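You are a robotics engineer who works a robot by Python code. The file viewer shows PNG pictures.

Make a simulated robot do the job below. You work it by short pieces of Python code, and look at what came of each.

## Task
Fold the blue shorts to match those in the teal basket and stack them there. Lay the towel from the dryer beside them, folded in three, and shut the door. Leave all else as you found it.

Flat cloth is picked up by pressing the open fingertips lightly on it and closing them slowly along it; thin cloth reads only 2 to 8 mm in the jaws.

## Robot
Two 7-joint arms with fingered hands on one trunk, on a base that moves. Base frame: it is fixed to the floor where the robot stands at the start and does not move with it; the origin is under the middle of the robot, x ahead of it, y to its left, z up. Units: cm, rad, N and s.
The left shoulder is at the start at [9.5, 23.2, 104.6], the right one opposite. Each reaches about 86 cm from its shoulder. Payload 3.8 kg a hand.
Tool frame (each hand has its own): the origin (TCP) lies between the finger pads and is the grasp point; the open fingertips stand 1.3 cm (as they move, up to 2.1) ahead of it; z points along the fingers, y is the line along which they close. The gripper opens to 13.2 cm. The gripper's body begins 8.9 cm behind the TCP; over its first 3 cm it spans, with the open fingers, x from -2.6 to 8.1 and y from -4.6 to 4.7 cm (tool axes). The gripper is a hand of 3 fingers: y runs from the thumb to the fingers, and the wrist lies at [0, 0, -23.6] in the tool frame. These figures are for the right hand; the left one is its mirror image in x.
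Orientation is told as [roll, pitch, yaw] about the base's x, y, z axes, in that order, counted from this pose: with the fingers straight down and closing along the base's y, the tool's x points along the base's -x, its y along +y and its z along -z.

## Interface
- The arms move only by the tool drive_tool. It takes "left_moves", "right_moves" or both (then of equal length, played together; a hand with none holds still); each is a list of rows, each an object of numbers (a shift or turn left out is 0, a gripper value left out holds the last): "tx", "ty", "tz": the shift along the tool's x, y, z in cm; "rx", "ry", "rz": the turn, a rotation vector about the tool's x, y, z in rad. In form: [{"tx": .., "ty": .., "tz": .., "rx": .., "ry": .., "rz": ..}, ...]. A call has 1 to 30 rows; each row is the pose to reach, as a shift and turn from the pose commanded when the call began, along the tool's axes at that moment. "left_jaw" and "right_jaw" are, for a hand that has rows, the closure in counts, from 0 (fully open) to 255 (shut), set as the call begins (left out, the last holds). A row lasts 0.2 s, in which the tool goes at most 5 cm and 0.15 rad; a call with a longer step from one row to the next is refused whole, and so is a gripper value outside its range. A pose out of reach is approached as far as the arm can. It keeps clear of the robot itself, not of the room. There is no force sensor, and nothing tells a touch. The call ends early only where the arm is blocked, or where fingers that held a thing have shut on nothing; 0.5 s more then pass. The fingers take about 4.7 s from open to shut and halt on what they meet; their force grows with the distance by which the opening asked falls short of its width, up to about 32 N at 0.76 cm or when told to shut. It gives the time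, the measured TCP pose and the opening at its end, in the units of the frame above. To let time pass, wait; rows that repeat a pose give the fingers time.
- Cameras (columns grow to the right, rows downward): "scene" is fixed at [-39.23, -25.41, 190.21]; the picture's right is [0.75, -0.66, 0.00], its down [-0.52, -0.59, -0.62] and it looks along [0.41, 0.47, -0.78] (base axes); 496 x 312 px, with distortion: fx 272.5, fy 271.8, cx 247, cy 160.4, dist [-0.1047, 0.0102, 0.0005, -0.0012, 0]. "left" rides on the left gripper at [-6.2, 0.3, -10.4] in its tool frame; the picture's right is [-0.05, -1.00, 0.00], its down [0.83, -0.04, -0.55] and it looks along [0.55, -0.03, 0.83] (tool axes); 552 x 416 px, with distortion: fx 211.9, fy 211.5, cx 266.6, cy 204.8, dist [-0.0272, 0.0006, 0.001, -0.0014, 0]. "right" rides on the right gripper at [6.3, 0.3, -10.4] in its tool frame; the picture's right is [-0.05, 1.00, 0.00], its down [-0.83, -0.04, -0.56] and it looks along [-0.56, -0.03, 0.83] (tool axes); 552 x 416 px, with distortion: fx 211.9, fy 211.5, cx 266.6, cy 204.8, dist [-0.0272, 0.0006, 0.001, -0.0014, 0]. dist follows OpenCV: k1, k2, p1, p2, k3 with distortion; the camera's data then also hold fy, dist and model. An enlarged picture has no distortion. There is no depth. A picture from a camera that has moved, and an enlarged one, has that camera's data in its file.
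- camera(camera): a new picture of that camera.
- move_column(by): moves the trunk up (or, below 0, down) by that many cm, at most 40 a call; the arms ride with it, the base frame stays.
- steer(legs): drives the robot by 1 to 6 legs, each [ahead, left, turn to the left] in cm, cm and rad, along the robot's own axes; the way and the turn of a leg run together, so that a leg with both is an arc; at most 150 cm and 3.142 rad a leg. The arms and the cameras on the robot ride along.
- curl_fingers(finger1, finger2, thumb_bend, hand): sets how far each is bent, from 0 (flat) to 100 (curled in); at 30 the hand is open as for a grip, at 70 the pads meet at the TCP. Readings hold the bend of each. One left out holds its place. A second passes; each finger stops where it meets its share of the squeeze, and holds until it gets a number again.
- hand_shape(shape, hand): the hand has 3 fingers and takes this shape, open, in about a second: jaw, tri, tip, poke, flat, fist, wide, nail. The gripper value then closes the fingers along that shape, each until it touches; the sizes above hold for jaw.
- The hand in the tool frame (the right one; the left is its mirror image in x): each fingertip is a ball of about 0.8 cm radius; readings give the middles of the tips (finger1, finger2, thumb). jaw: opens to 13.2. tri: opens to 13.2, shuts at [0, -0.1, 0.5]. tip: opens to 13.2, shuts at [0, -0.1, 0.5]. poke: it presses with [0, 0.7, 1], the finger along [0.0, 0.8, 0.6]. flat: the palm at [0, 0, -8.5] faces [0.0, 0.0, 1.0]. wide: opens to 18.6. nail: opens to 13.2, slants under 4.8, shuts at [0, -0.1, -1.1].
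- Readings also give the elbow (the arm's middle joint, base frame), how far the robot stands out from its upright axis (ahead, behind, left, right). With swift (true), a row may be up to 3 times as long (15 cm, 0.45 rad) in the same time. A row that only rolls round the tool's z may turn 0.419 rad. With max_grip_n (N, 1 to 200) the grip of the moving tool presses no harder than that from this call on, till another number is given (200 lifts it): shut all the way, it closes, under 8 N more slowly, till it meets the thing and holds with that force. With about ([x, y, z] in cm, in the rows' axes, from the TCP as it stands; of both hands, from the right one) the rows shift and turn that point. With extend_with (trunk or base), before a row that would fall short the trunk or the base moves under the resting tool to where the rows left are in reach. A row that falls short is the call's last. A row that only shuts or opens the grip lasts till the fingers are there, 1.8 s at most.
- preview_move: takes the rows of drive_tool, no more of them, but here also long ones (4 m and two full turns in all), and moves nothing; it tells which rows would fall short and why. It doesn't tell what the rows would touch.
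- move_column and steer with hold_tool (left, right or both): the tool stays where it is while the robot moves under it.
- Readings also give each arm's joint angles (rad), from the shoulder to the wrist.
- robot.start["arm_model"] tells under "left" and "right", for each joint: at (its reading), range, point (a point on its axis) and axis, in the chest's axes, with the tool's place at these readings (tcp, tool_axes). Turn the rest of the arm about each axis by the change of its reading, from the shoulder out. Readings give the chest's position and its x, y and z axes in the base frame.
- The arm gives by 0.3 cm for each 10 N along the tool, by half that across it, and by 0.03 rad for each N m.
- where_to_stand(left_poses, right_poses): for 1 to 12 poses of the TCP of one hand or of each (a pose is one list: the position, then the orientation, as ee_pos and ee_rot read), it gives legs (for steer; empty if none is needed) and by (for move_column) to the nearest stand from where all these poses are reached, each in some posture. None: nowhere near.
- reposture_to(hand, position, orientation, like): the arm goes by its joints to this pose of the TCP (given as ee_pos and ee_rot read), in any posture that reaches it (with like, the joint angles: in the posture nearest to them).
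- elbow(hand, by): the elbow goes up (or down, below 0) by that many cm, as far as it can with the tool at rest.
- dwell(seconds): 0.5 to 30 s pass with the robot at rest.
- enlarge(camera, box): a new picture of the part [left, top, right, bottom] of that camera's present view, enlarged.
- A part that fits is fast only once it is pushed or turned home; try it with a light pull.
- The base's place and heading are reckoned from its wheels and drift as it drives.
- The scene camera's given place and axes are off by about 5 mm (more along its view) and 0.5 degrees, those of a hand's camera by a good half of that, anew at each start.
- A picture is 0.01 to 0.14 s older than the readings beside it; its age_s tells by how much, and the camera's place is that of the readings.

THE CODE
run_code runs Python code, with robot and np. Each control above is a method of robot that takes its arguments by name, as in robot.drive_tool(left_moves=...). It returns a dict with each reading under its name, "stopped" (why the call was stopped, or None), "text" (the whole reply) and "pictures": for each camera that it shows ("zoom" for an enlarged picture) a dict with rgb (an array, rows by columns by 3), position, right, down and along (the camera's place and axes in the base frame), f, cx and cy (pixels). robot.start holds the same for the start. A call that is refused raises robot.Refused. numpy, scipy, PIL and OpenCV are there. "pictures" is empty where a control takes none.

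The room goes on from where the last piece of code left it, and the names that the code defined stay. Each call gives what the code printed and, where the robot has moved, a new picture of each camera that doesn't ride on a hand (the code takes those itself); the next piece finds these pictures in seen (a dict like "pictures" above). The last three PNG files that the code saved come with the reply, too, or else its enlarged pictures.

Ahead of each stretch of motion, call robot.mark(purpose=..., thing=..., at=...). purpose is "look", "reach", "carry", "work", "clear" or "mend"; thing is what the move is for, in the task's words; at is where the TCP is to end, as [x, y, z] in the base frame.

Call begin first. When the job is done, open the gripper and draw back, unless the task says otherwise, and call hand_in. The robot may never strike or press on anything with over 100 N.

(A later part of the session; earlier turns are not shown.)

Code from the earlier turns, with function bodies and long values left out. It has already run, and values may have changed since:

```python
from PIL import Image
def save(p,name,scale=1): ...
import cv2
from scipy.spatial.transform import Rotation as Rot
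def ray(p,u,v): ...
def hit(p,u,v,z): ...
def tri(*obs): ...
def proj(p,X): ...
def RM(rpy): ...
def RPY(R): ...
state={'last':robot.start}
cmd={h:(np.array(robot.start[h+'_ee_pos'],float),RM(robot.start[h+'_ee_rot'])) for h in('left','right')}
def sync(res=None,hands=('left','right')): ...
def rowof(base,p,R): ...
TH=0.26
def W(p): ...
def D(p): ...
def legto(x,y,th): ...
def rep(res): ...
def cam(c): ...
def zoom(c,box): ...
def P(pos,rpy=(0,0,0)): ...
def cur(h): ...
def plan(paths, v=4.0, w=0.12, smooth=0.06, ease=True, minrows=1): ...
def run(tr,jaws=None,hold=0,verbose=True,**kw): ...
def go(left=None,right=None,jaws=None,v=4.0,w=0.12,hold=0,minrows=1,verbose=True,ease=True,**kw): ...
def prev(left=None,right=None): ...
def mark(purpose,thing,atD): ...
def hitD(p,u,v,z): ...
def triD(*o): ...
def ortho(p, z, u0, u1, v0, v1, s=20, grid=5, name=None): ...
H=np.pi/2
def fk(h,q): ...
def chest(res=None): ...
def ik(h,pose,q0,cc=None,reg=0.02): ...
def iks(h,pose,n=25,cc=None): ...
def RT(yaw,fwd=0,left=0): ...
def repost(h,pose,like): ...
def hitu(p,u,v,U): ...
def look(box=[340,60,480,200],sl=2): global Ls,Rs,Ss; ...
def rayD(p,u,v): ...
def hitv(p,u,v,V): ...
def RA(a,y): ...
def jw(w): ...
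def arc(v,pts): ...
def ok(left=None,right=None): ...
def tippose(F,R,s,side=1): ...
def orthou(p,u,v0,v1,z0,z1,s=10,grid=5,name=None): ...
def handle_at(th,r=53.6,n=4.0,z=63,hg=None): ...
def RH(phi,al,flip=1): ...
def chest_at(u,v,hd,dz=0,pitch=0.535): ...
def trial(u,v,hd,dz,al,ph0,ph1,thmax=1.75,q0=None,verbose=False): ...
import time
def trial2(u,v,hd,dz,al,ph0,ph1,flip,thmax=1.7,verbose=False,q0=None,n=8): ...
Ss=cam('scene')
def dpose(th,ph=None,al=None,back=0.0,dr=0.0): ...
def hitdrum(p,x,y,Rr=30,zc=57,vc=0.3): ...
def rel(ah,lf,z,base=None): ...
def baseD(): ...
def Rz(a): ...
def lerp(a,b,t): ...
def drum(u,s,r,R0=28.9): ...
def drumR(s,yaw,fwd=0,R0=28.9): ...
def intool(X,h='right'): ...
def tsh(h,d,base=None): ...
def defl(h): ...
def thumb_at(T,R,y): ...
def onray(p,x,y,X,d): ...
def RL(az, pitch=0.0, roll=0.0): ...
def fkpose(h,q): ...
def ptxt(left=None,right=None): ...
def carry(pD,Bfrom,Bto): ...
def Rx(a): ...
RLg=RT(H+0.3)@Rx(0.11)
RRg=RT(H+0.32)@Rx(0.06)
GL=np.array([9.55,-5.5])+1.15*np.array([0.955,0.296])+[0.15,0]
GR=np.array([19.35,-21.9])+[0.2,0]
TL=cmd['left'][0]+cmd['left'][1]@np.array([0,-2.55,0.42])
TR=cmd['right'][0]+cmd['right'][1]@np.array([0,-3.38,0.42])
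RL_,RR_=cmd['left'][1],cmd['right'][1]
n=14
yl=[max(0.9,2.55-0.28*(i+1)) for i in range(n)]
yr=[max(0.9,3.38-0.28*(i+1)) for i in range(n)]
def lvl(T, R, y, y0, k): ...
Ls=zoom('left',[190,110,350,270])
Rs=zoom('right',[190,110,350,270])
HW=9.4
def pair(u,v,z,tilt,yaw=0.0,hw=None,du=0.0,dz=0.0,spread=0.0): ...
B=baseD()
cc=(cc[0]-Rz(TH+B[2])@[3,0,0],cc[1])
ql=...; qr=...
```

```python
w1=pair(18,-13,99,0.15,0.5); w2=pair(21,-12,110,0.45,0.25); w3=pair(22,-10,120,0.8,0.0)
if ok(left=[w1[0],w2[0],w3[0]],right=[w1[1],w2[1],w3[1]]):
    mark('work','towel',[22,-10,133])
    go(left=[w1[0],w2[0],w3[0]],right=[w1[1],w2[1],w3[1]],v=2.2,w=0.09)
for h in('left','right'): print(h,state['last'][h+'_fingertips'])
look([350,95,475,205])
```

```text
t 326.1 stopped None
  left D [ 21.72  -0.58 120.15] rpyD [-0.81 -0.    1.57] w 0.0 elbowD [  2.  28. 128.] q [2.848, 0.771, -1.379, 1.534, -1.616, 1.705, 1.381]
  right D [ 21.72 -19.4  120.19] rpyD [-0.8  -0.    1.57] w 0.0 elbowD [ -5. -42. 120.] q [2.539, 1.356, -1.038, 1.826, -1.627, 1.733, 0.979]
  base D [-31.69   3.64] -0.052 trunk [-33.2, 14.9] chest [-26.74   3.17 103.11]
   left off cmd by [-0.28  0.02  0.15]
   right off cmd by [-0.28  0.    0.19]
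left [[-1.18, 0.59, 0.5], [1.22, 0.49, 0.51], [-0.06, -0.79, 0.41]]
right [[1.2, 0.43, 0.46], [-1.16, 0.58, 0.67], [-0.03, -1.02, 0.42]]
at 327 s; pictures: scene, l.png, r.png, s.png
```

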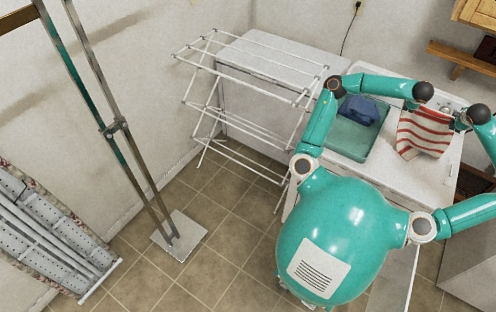

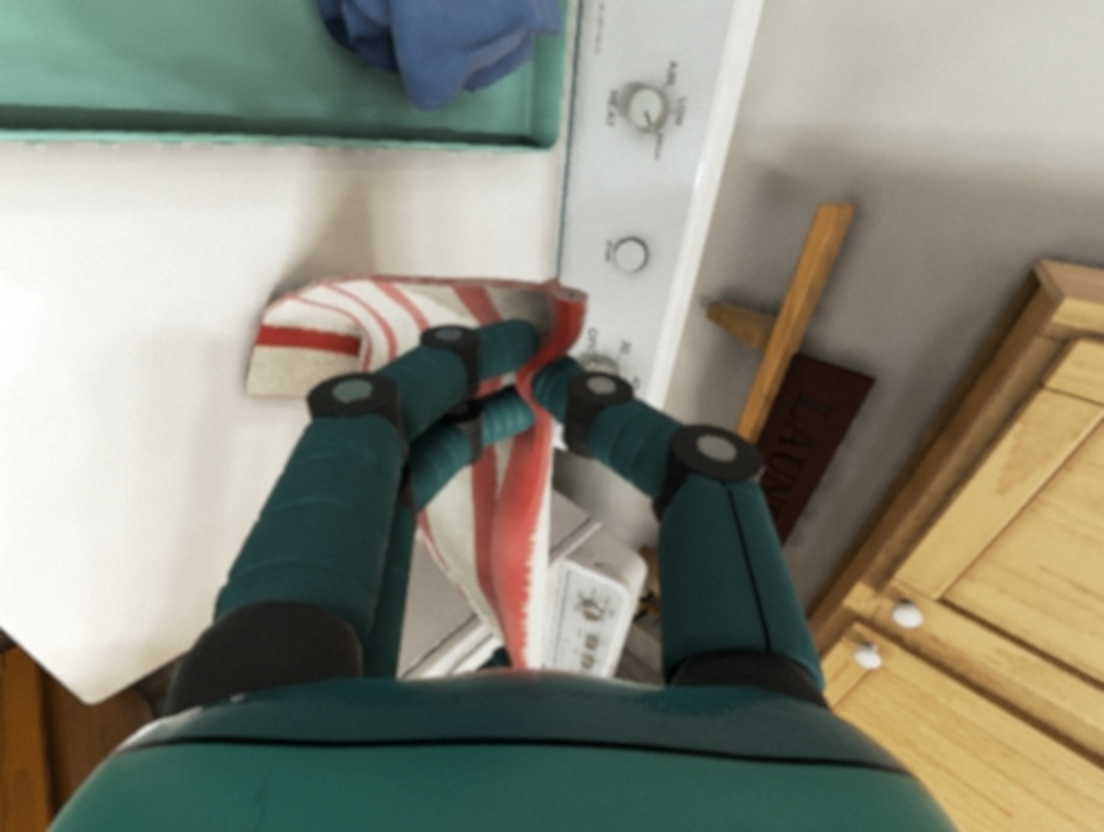

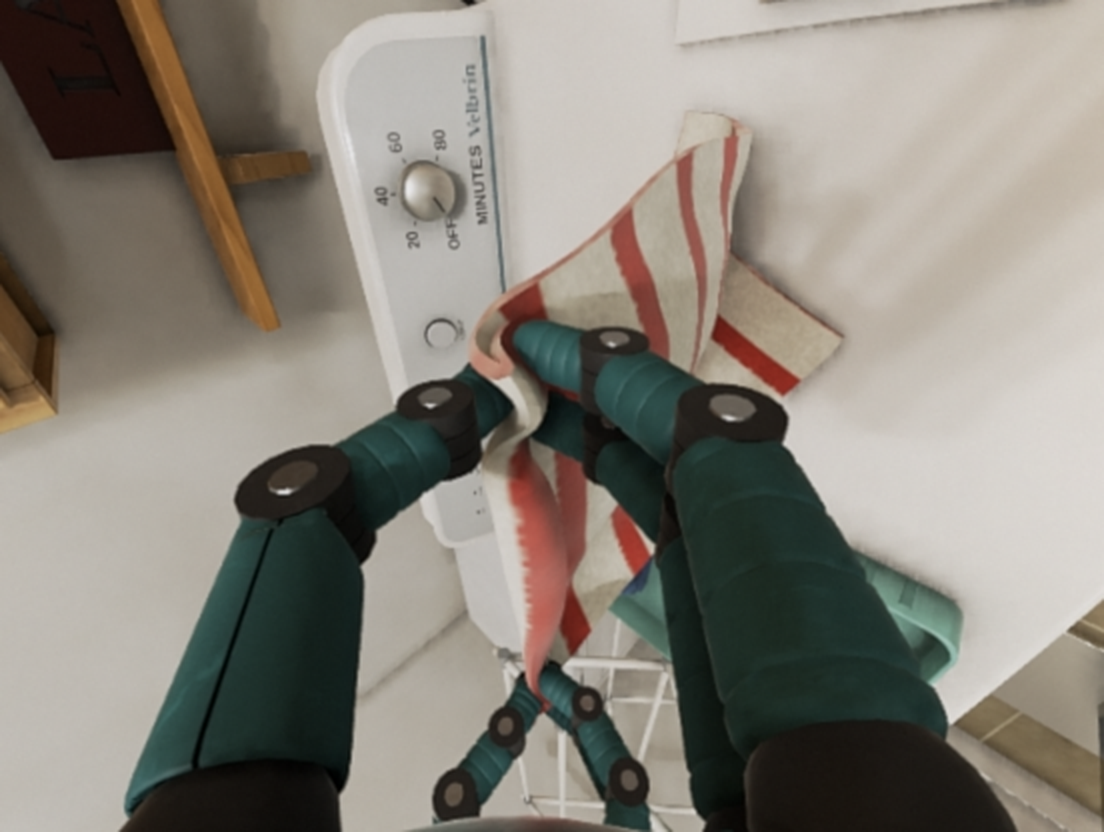

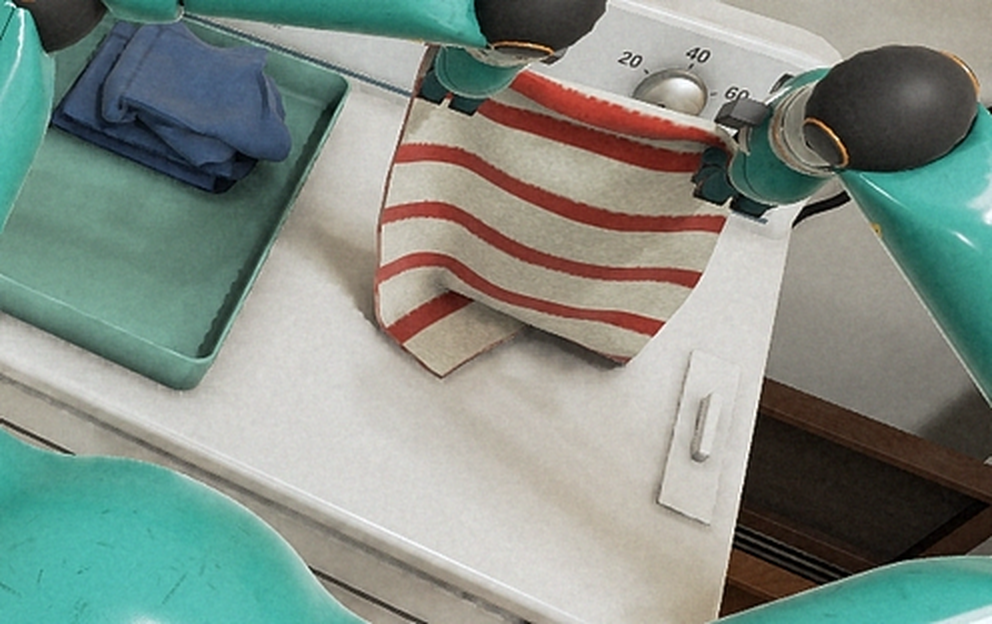

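```python
res=robot.move_column(by=13); state['last']=res; sync(res); rep(res); print(res['stopped'],res['left_fingertips'],res['right_fingertips'])
look([330,70,475,195])
```

```text
t 328.7 stopped None
  left D [ 22.06  -0.59 132.85] rpyD [-0.8   0.    1.57] w 0.0 elbowD [ -1.  27. 139.] q [2.375, 0.665, -1.211, 1.4, -1.761, 1.702, 1.269]
  right D [ 22.02 -19.38 132.86] rpyD [-0.81  0.    1.57] w 0.0 elbowD [ -7. -40. 131.] q [1.99, 1.169, -0.806, 1.7, -1.785, 1.738, 0.881]
  base D [-31.68   3.65] -0.052 trunk [-46.2, 1.9] chest [-31.54   3.39 116.62]
None [[-1.18, 0.59, 0.5], [1.22, 0.49, 0.51], [-0.06, -0.79, 0.41]] [[1.2, 0.43, 0.46], [-1.16, 0.58, 0.67], [-0.03, -1.02, 0.42]]
at 330 s; pictures: scene, l.png, r.png, s.png
```

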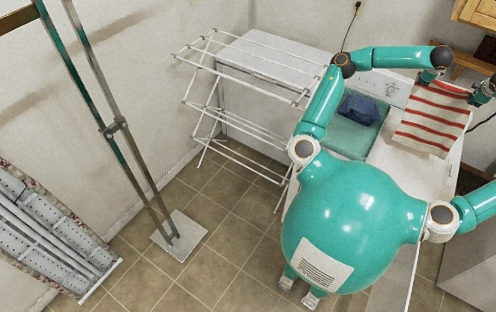

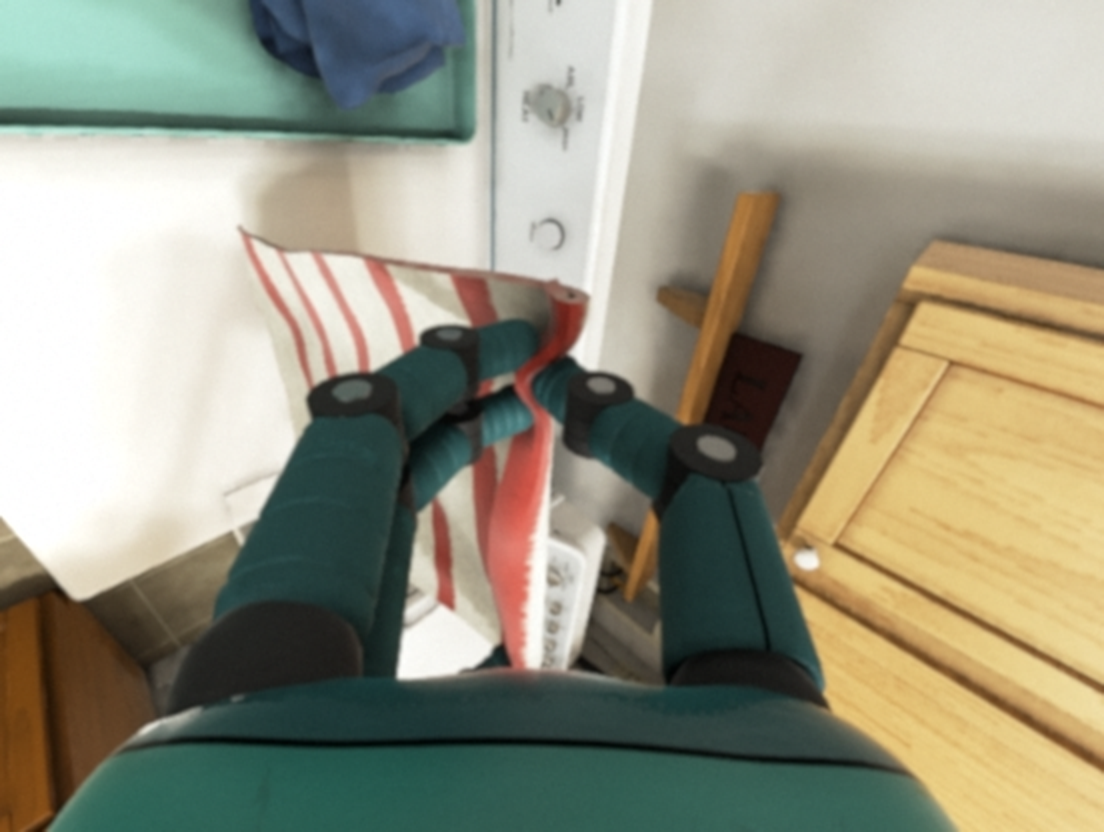

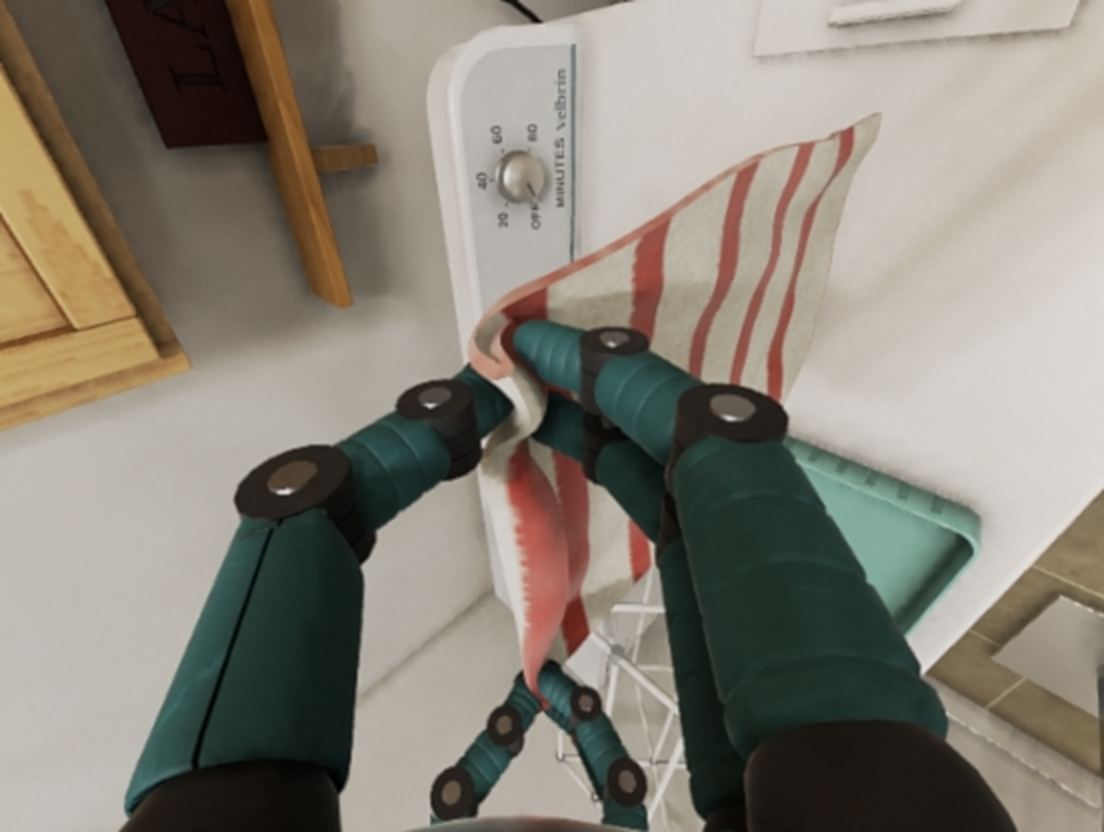

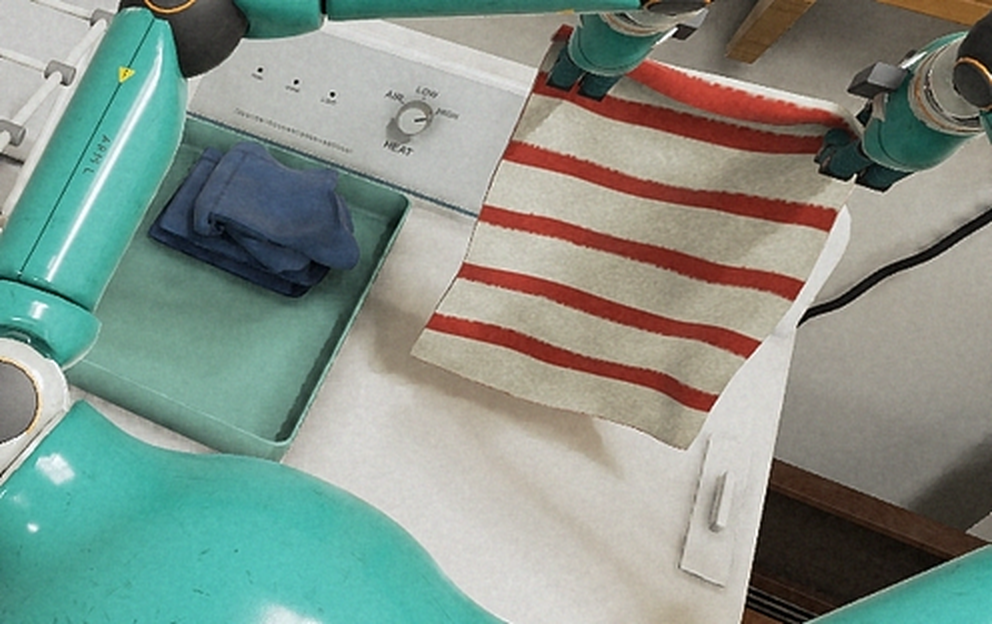

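```python
print('BL',triD((Ss,411/2,354/2),(Ls,239/2,228/2)))
print('BR',triD((Ss,686/2,449/2),(Rs,880/2,113/2)))
for k,a,b in [('s6 lo',(426,328),(245,232)),('s5',(460,270),(281,251)),('s4',(481,213),(319,253)),('s3',(505,150),(372,259)),('s2',(537,82),(470,276))]:
    X,e=triD((Ss,a[0]/2,a[1]/2),(Ls,b[0]/2,b[1]/2)); print('L',k,X.round(1),e)
for k,a,b in [('s6',(714,404),(849,129)),('s5',(753,351),(808,144)),('s4',(799,292),(748,166)),('s3',(833,220),(657,226))]:
    X,e=triD((Ss,a[0]/2,a[1]/2),(Rs,b[0]/2,b[1]/2)); print('R',k,X.round(1),e)
Zb=zoom('scene',[305,85,395,170]); save(Zb,'z1.png',2)
ortho(Zb,92.4,0,54,0,38,s=18,grid=2,name='o1.png'); ortho(Ls,92.4,0,54,0,38,s=18,grid=2,name='o2.png');
```

```text
BL (array([23.99, -2.01, 96.2 ]), [0.48, 0.48])
BR (array([ 22.32, -26.09,  99.14]), [0.16, 0.16])
L s6 lo [ 23.3  -1.7 100.5] [0.33, 0.33]
L s5 [ 23.1  -1.5 108.6] [0.35, 0.35]
L s4 [ 23.1  -0.4 115.2] [0.29, 0.29]
L s3 [ 22.7   0.7 122.1] [0.22, 0.22]
L s2 [ 22.8   1.4 128.8] [0.1, 0.1]
R s6 [ 22.5 -25.2 104.9] [0.13, 0.13]
R s5 [ 22.7 -24.7 111.4] [0.08, 0.08]
R s4 [ 22.9 -24.1 118.2] [0.13, 0.13]
R s3 [ 23.1 -22.5 125. ] [0.04, 0.04]
at 331 s; pictures: z1.png, o1.png, o2.png
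```

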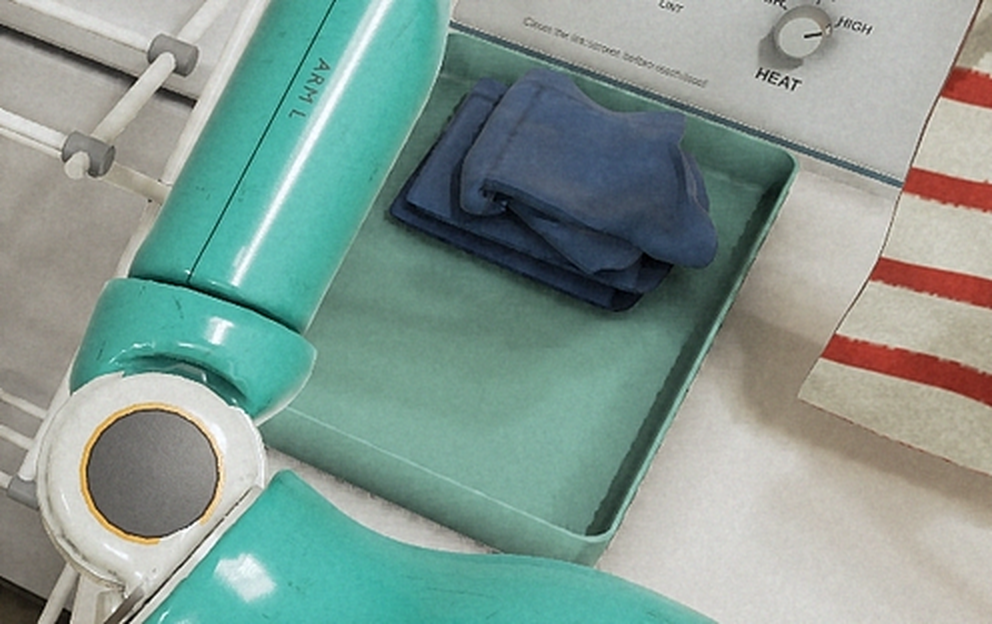

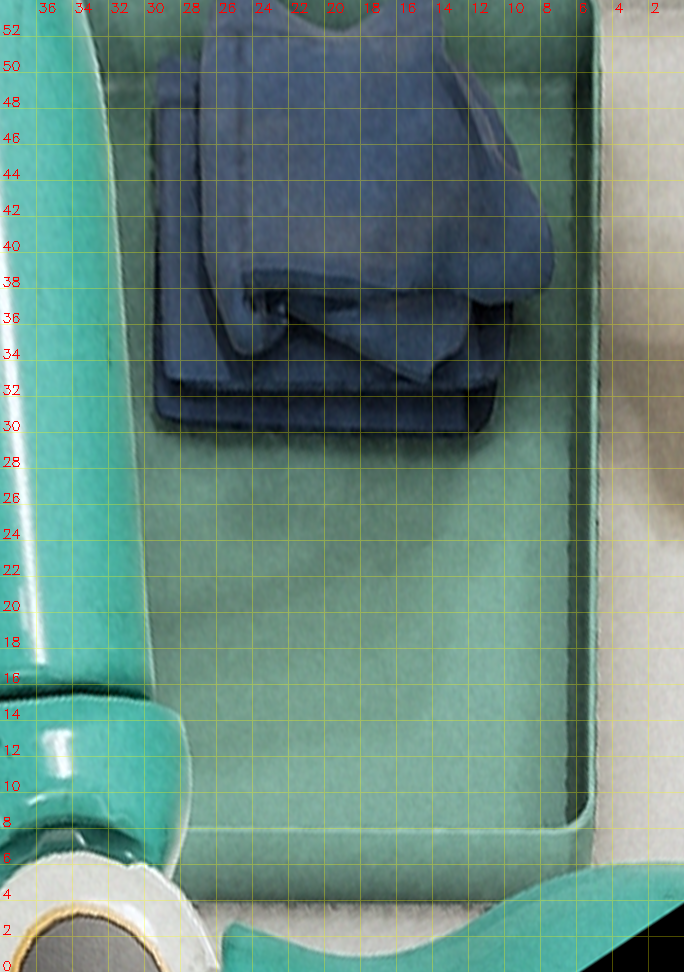

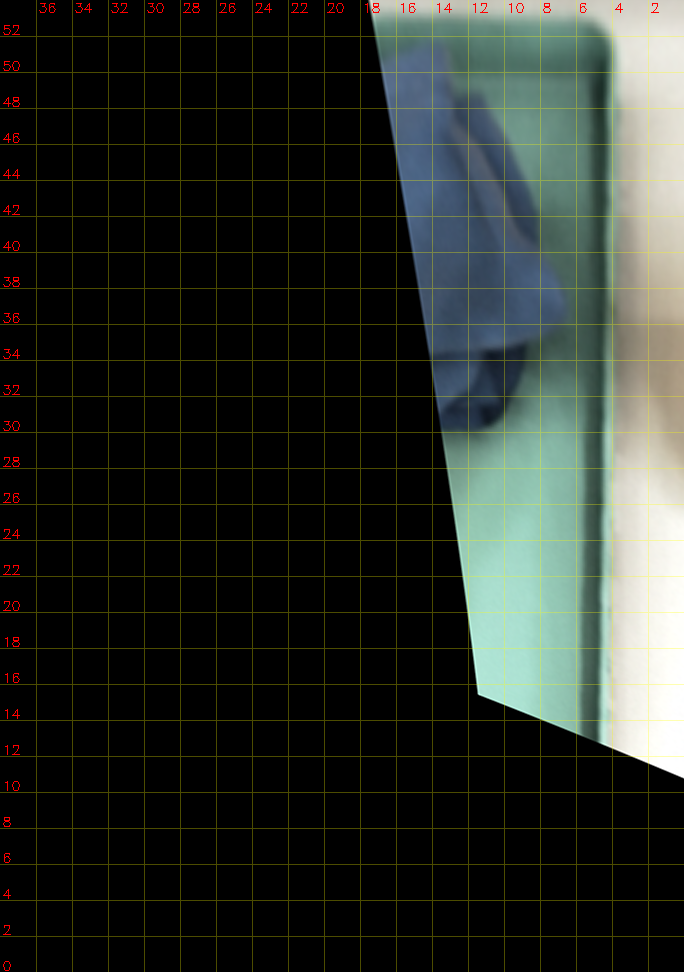

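```python
def simfold(way,Lb=1.7,mu=0.35,muc=0.7,Lf=34.3,ds=1.0,v=10.0,th=0.45,snap=None):
    # way: [(x,z,tilt)] clamp path, z above the floor; returns shapes at the way points
    n=int(round(Lf/ds)); ds=Lf/n; g=981.; EA=5000.; Bs=Lb**3; dt=2.2e-4
    x0,z0,t0=way[0]; X=np.zeros((n+2,2)); 
    X[:,0]=x0+0.6*np.sin(t0); X[:,1]=z0+ds-np.arange(n+2)*ds; V=np.zeros_like(X); m=ds/g
    I,J=np.triu_indices(n+1,4); out=[]; pairs=None
    segs=[(way[0],way[0],0.3)]
    for a,b in zip(way[:-1],way[1:]): segs.append((a,b,max(0.1,np.hypot(b[0]-a[0],b[1]-a[1])/v)))
    segs.append((way[-1],way[-1],0.3)); k=0
    for a,b,T in segs:
        N=int(T/dt); a=np.array(a,float); b=np.array(b,float)
        for i in range(N):
            c=a+(b-a)*(i+1)/N; d=np.array([np.sin(c[2]),-np.cos(c[2])])
            X[1]=c[:2]+0.3*d; X[0]=X[1]-ds*d
            e=X[1:]-X[:-1]; l=np.sqrt((e*e).sum(1)); t=e/l[:,None]
            dv=((V[1:]-V[:-1])*t).sum(1)
            f=(EA*(l-ds)/ds+0.6*dv)[:,None]*t; F=np.zeros_like(X); F[:-1]+=f; F[1:]-=f
            ang=np.arctan2(t[:-1,0]*t[1:,1]-t[:-1,1]*t[1:,0],(t[:-1]*t[1:]).sum(1)); M=Bs*ang/ds
            nn=np.stack([-t[:,1],t[:,0]],1)/l[:,None]; a1=M[:,None]*nn[:-1]; a2=M[:,None]*nn[1:]
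            F[:-2]-=a1; F[1:-1]+=a1+a2; F[2:]-=a2
            F[:,1]-=ds; F-=m*6*V
            pen=np.maximum(0,th/2-X[:,1]); Nf=np.maximum(0,400*pen-0.8*V[:,1]*(pen>0)); F[:,1]+=Nf
            F[:,0]-=np.clip(V[:,0]*3.0,-mu*Nf,mu*Nf)
            if k%40==0:
                mid=(X[1:]+X[:-1])/2; dd=np.abs(X[:,None]-mid[None]).sum(2); pi,pj=np.nonzero((dd<2.0)&(np.abs(np.arange(n+2)[:,None]-np.arange(n+1)[None]-0.5)>2.5))
            k+=1
            if len(pi):
                r=X[pi]-X[pj]; s=np.clip((r*t[pj]).sum(1)/l[pj],0,1); q=r-s[:,None]*e[pj]; dist=np.sqrt((q*q).sum(1))+1e-9; ok_=dist<th
                if ok_.any():
                    ii,jj,s,q,dist=pi[ok_],pj[ok_],s[ok_],q[ok_],dist[ok_]; nr=q/dist[:,None]; tg=np.stack([-nr[:,1],nr[:,0]],1)
                    vr=V[ii]-V[jj]*(1-s)[:,None]-V[jj+1]*s[:,None]; fn=np.maximum(0,120*(th-dist)-0.2*(vr*nr).sum(1)); ft=-np.clip(0.8*(vr*tg).sum(1),-muc*fn,muc*fn)
                    ff=fn[:,None]*nr+ft[:,None]*tg; np.add.at(F,ii,ff); np.add.at(F,jj,-ff*(1-s)[:,None]); np.add.at(F,jj+1,-ff*s[:,None])
            V+=F/m*dt; V[:2]=0; X+=V*dt
        out.append(X.copy())
    return out
def drawsim(sets,name,x0=2,x1=32,s=14):
    ims=[]
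    for title,shapes in sets:
        im=np.full((int(37*s),int((x1-x0)*s),3),255,np.uint8)
        for x in range(x0,x1,2): cv2.line(im,(int((x-x0)*s),0),(int((x-x0)*s),im.shape[0]),(235,235,235),1); cv2.putText(im,str(x),(int((x-x0)*s),im.shape[0]-2),0,0.35,(0,0,0),1)
        for i,X in enumerate(shapes):
            col=[int(c) for c in cv2.applyColorMap(np.array([[int(255*i/max(1,len(shapes)-1))]],np.uint8),cv2.COLORMAP_JET)[0,0]]
            pts=np.stack([(X[:,0]-x0)*s,(36-X[:,1])*s],1).astype(np.int32); cv2.polylines(im,[pts],False,col,2 if i==len(shapes)-1 else 1,cv2.LINE_AA)
        cv2.putText(im,title,(4,14),0,0.45,(0,0,0),1); ims.append(im)
    Image.fromarray(np.hstack(ims)).save(name)
def layers(X):
    x=X[::-1,0]; i1=np.argmin(x[:22]); i2=i1+np.argmax(x[i1:i1+18]); return 'B %.1f c1 %.1f(s%d) c2 %.1f(s%d)'%(x[0],x[i1],i1,x[i2],i2)
way=[(24,35.2,0.8),(22.5,33.6,0.8),(19,31,0.7),(12.5,23.5,0.6),(20,20.5,0.5),(24.5,15,0.4),(24.5,10.8,0.4),(20,8.5,0.5),(17,3.5,0.7)]
t0=time.time(); sets=[]
for Lb,mu in [(1.3,0.35),(2.0,0.35),(2.0,0.2)]:
    sh=simfold(way,Lb,mu); sets.append(('Lb %.1f mu %.2f %s'%(Lb,mu,layers(sh[-1])),sh)); print(sets[-1][0],time.time()-t0)
drawsim(sets,'sim.png')
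```

```text
Lb 1.3 mu 0.35 B 26.6 c1 14.6(s12) c2 25.4(s23) 1.6308295726776123
Lb 2.0 mu 0.35 B 26.4 c1 14.5(s12) c2 25.4(s24) 3.1101512908935547
Lb 2.0 mu 0.20 B 16.7 c1 13.6(s16) c2 23.6(s27) 4.81526517868042
at 331 s; pictures: sim.png
```

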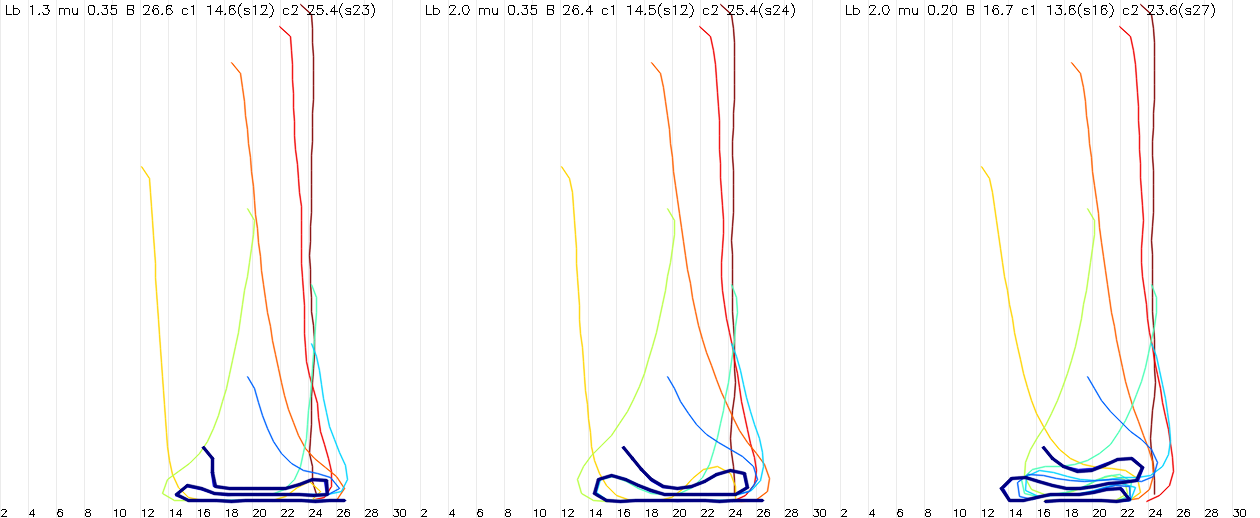

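```python
way=[(27,35.3,0.8),(24.5,34.0,0.8),(21,32.6,0.8),(17.5,30,0.7),(11.3,22.3,0.6),(19,19.8,0.5),(24.5,14,0.4),(25.3,9.3,0.4),(21,7.8,0.5),(17.8,4.2,0.7)]
t0=time.time(); sets=[]
for Lb,mu in [(1.3,0.2),(1.3,0.55),(2.2,0.2),(2.2,0.55)]:
    sh=simfold(way,Lb,mu,v=6); sets.append(('Lb %.1f mu %.2f %s'%(Lb,mu,layers(sh[-1])),sh)); print(sets[-1][0],[round(s[-1,0],1) for s in sh])
drawsim(sets,'sim.png',x0=8,x1=32,s=14)
```

```text
Lb 1.3 mu 0.20 B 26.2 c1 14.0(s12) c2 25.4(s24) [np.float64(27.6), np.float64(27.4), np.float64(26.8), np.float64(26.2), np.float64(26.1), np.float64(26.2), np.float64(26.2), np.float64(26.2), np.float64(26.2), np.float64(26.2), np.float64(26.2)]
Lb 1.3 mu 0.55 B 27.0 c1 14.5(s13) c2 25.5(s24) [np.float64(27.6), np.float64(27.3), np.float64(27.2), np.float64(27.1), np.float64(27.0), np.float64(27.1), np.float64(27.1), np.float64(27.1), np.float64(27.0), np.float64(27.0), np.float64(27.0)]
Lb 2.2 mu 0.20 B 14.3 c1 14.3(s0) c2 31.4(s17) [np.float64(27.4), np.float64(27.4), np.float64(24.9), np.float64(16.3), np.float64(14.4), np.float64(14.4), np.float64(14.3), np.float64(14.3), np.float64(14.3), np.float64(14.3), np.float64(14.3)]
Lb 2.2 mu 0.55 B 26.0 c1 14.0(s13) c2 25.5(s25) [np.float64(27.4), np.float64(27.4), np.float64(27.2), np.float64(26.0), np.float64(26.0), np.float64(26.1), np.float64(26.1), np.float64(26.1), np.float64(26.0), np.float64(26.0), np.float64(26.0)]
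at 331 s; pictures: sim.png
```

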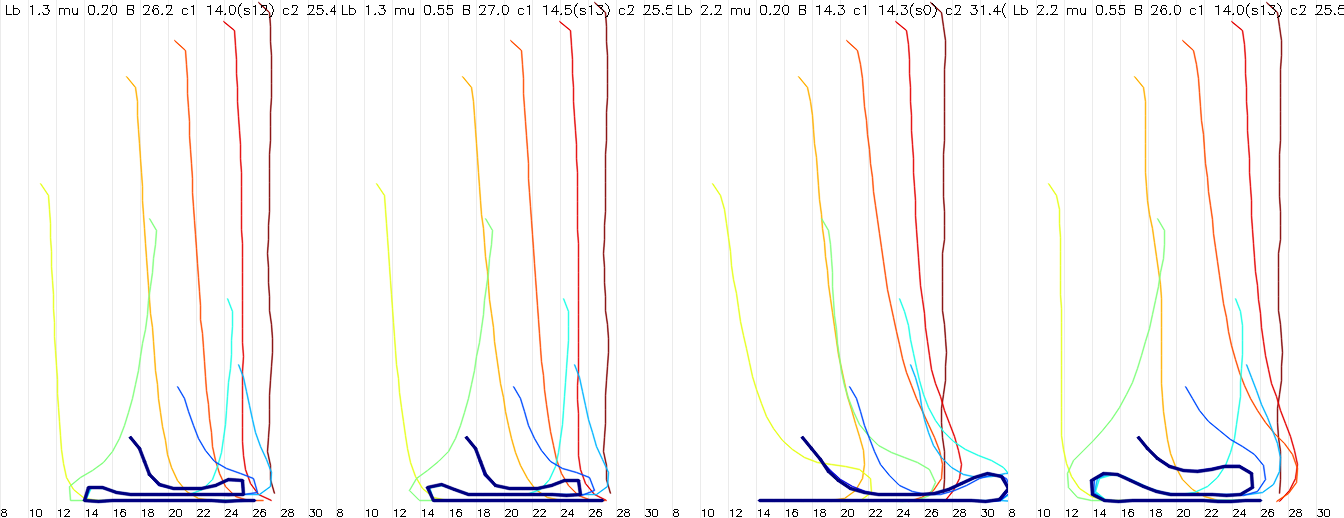

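```python
def layers(X):
    Y=X[::-1]; x=Y[:,0]; s=np.r_[0,np.cumsum(np.linalg.norm(np.diff(Y,axis=0),axis=1))]
    i1=np.argmin(x[:22]); i2=i1+np.argmax(x[i1:i1+18]); return 'B %.1f c1 %.1f(s%.1f) c2 %.1f(s%.1f) A %.1f'%(x[0],x[i1],s[i1],x[i2],s[i2],x[i2]-(40-s[i2])+0.35)
way=[(26,35.3,0.8),(24.8,34.5,0.8),(21.5,33.7,0.8),(18.5,32,0.8),(15.5,29,0.7),(9.8,21.5,0.6),(16,19.5,0.5),(22.5,12.5,0.4),(25.3,7.3,0.3),(22,6.6,0.45),(18.5,3.8,0.7)]
sets=[]
for Lb,mu in [(1.1,0.25),(1.4,0.5),(1.7,0.25),(2.1,0.4)]:
    sh=simfold(way,Lb,mu,v=6); sets.append(('Lb %.1f mu %.2f'%(Lb,mu),sh)); print(sets[-1][0],layers(sh[-1]),[float(round(s[-1,0],1)) for s in sh[:7]])
drawsim(sets,'sim.png',x0=8,x1=32,s=14)
```

```text
Lb 1.1 mu 0.25 B 24.7 c1 11.6(s13.1) c2 24.3(s27.2) A 11.9 [26.4, 26.3, 25.9, 24.8, 24.8, 24.7, 24.7]
Lb 1.4 mu 0.50 B 25.7 c1 12.2(s14.1) c2 24.3(s27.2) A 11.9 [26.6, 26.4, 26.4, 25.8, 25.7, 25.7, 25.7]
Lb 1.7 mu 0.25 B 25.1 c1 11.9(s14.1) c2 24.6(s27.2) A 12.2 [26.7, 26.4, 26.2, 25.3, 25.2, 25.1, 25.2]
Lb 2.1 mu 0.40 B 26.0 c1 12.1(s14.1) c2 24.3(s28.2) A 12.9 [26.4, 26.4, 26.3, 26.2, 26.0, 26.0, 26.0]
at 331 s; pictures: sim.png
```

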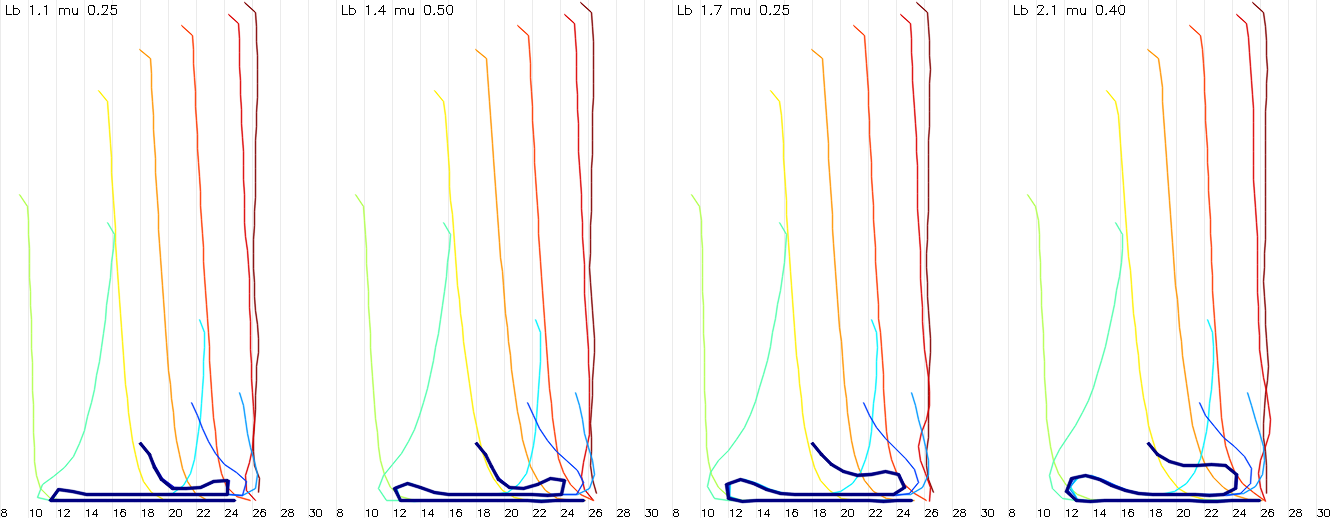

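```python
HW=9.35
a=pair(23,-5,133,0.85,dz=2.3); b=pair(25,16,132.5,0.85,dz=2.3); c_=pair(25.7,18.25,130.5,0.82,dz=2.3)
if ok(left=[a[0],b[0],c_[0]],right=[a[1],b[1],c_[1]]):
    mark('carry','towel',[26,18,128])
    go(left=[a[0],b[0],c_[0]],right=[a[1],b[1],c_[1]],v=1.8)
for h in('left','right'): print(h,state['last'][h+'_fingertips'])
look([305,55,410,170])
```

```text
t 334.8 stopped None
  left D [ 25.36  27.58 133.11] rpyD [-0.82 -0.    1.57] w 0.0 elbowD [ -7.  48. 134.] q [2.131, 1.361, -1.112, 1.679, -1.698, 1.562, 0.85]
  right D [ 25.43   8.94 130.73] rpyD [-0.82  0.    1.57] w 0.0 elbowD [ -0. -17. 134.] q [2.238, 0.426, -1.028, 1.194, -2.016, 1.695, 1.129]
  base D [-31.69   3.64] -0.052 trunk [-46.2, 1.9] chest [-31.86   3.45 116.78]
   left off cmd by [-0.34 -0.02  0.31]
   right off cmd by [-0.27  0.04  0.23]
left [[-1.21, 0.45, 0.56], [1.22, 0.49, 0.51], [-0.06, -0.79, 0.41]]
right [[1.2, 0.43, 0.46], [-1.16, 0.58, 0.67], [-0.03, -1.02, 0.42]]
at 336 s; pictures: scene, l.png, r.png, s.png
```

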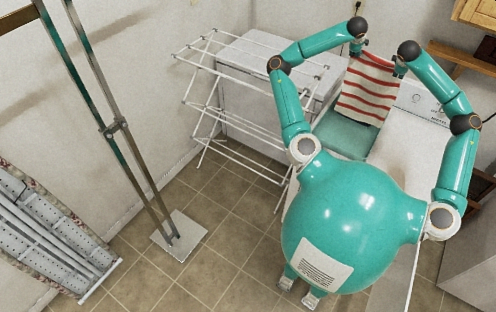

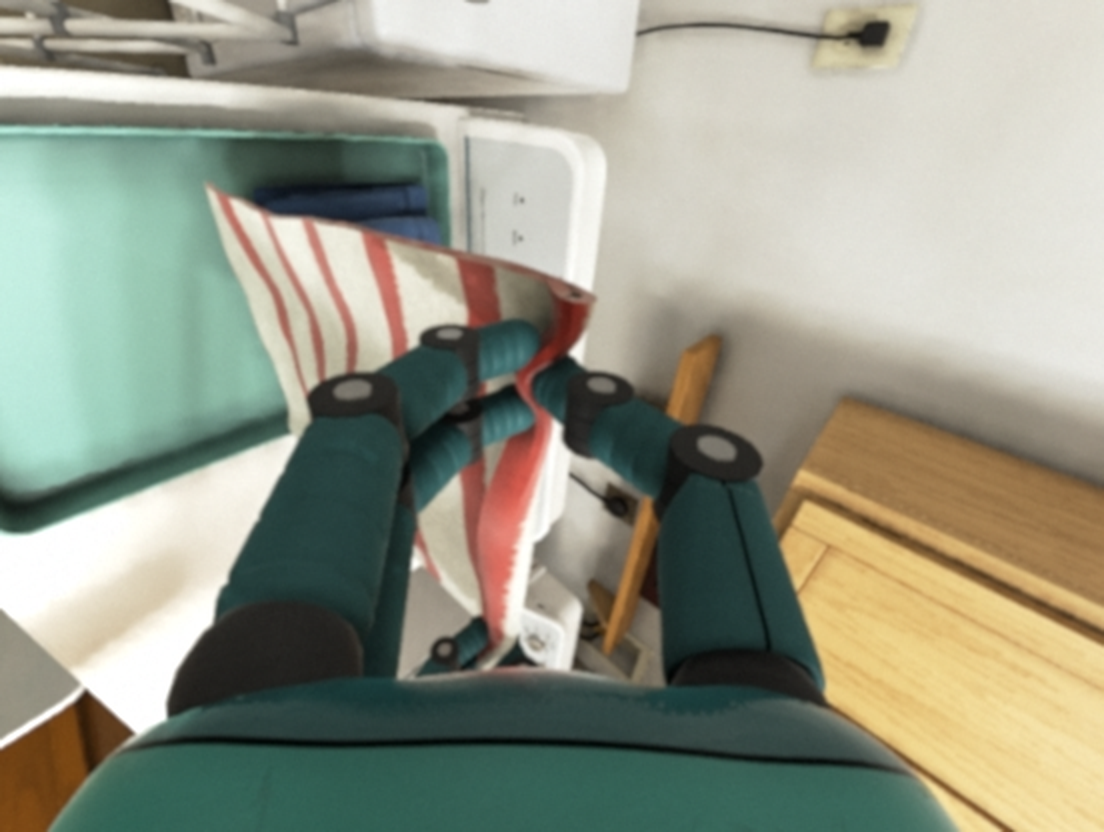

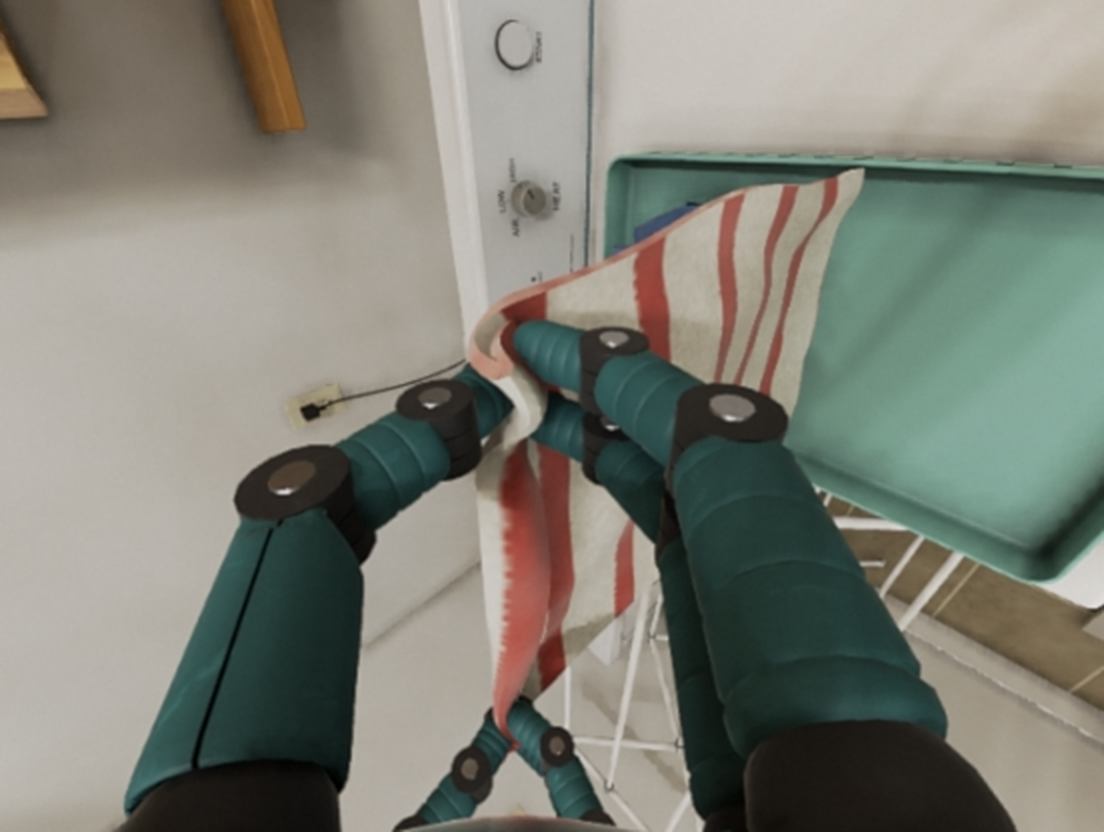

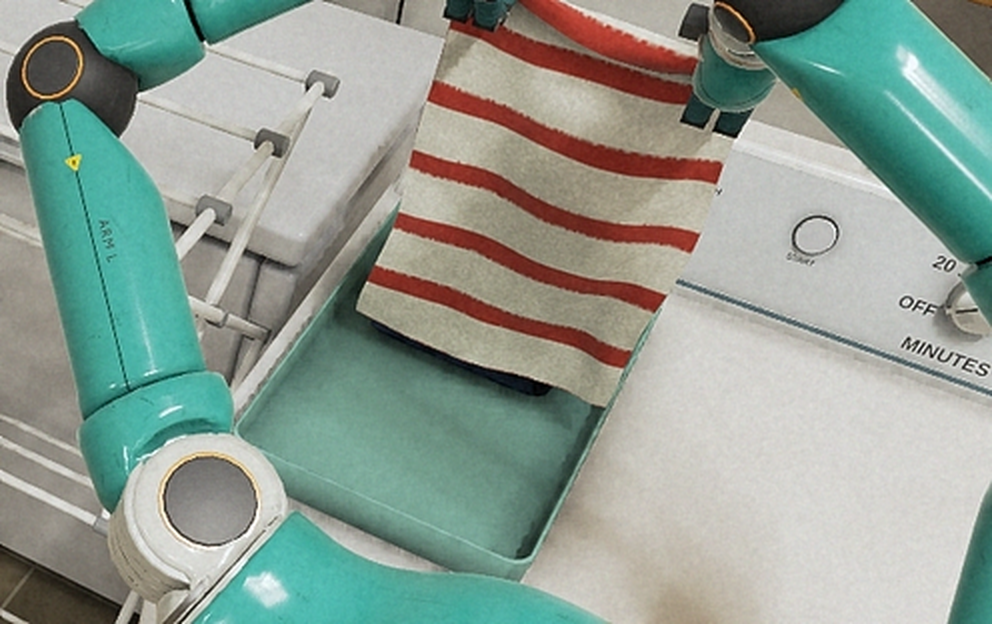

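```python
print('BL',triD((Ss,356/2,310/2),(Ls,205/2,183/2)))
print('BR',triD((Ss,607/2,407/2),(Rs,864/2,169/2)))
print('left rim (L)',hitD(Ls,100/2,128/2,96.3).round(1),hitD(Ls,200/2,130/2,96.3).round(1),'(R)',hitD(Rs,900/2,522/2,96.3).round(1),'foot (R)',hitD(Rs,900/2,492/2,92.3).round(1))
print('right rim (R)',hitD(Rs,900/2,163/2,96.3).round(1),'foot',hitD(Rs,900/2,178/2,92.3).round(1),'(L) rim',hitD(Ls,150/2,487/2,96.3).round(1),'foot',hitD(Ls,150/2,462/2,92.3).round(1))
print('scene rims',hitD(Ss,300/2,335/2,96.3).round(1),hitD(Ss,575/2,470/2,96.3).round(1))
```

```text
BL (array([26.87, 29.88, 96.91]), [0.46, 0.46])
BR (array([26.25,  5.44, 97.4 ]), [0.23, 0.23])
left rim (L) [22.1 33.  96.3] [27.9 32.9 96.3] (R) [14.5 34.  96.3] foot (R) [15.4 33.7 92.3]
right rim (R) [24.5  5.3 96.3] foot [24.8  6.6 92.3] (L) rim [14.9  5.1 96.3] foot [15.7  5.1 92.3]
scene rims [20.8 33.6 96.3] [17.8  5.2 96.3]
at 336 s; pictures: none, as the robot has not moved
```

```python
FL=92.3; VCN=19.15; EX=2.65
def fp(x,z,tilt,tang=0.0,v=None):
    # x,z: right clamp; tang: lean of the sheet's top toward +u (rad)
    return pair(x+0.3,VCN if v is None else v,FL+z-0.25,tilt,du=EX*np.sin(tang),dz=EX*np.cos(tang))
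def gopair(ws,**kw):
    L_=[w[0] for w in ws]; R_=[w[1] for w in ws]
    if ok(left=L_,right=R_): return go(left=L_,right=R_,**kw)
mark('work','towel',[10,19,114])
gopair([fp(26,37,0.8),fp(26,34.6,0.8),fp(24.8,33.7,0.8),fp(21.5,32.9,0.8,-0.05),fp(18.5,31.3,0.78,-0.08),fp(15.5,28.3,0.7,-0.08),fp(10.0,21.2,0.55,-0.05)],v=1.2,w=0.06)
for h in('left','right'): print(h,state['last'][h+'_fingertips'])
look([305,65,410,170])
```

```text
t 341.4 stopped None
  left D [  9.88  28.48 116.15] rpyD [-0.55 -0.    1.57] w 0.0 elbowD [-15.  55. 130.] q [1.967, 1.703, -1.121, 2.34, -1.454, 1.513, 1.176]
  right D [  9.98   9.82 113.5 ] rpyD [-0.55  0.    1.57] w 0.0 elbowD [  1. -20. 131.] q [2.133, 0.494, -1.173, 1.824, -1.707, 1.726, 1.73]
  base D [-31.69   3.65] -0.052 trunk [-46.2, 1.9] chest [-31.78   3.44 116.69]
   left off cmd by [-0.28 -0.02  0.25]
   right off cmd by [-0.32  0.02  0.25]
left [[-1.2, 0.55, 0.47], [1.22, 0.49, 0.51], [0.02, -0.66, 0.5]]
right [[1.2, 0.43, 0.46], [-1.16, 0.58, 0.67], [-0.03, -1.02, 0.42]]
at 342 s; pictures: scene, l.png, r.png, s.png
```

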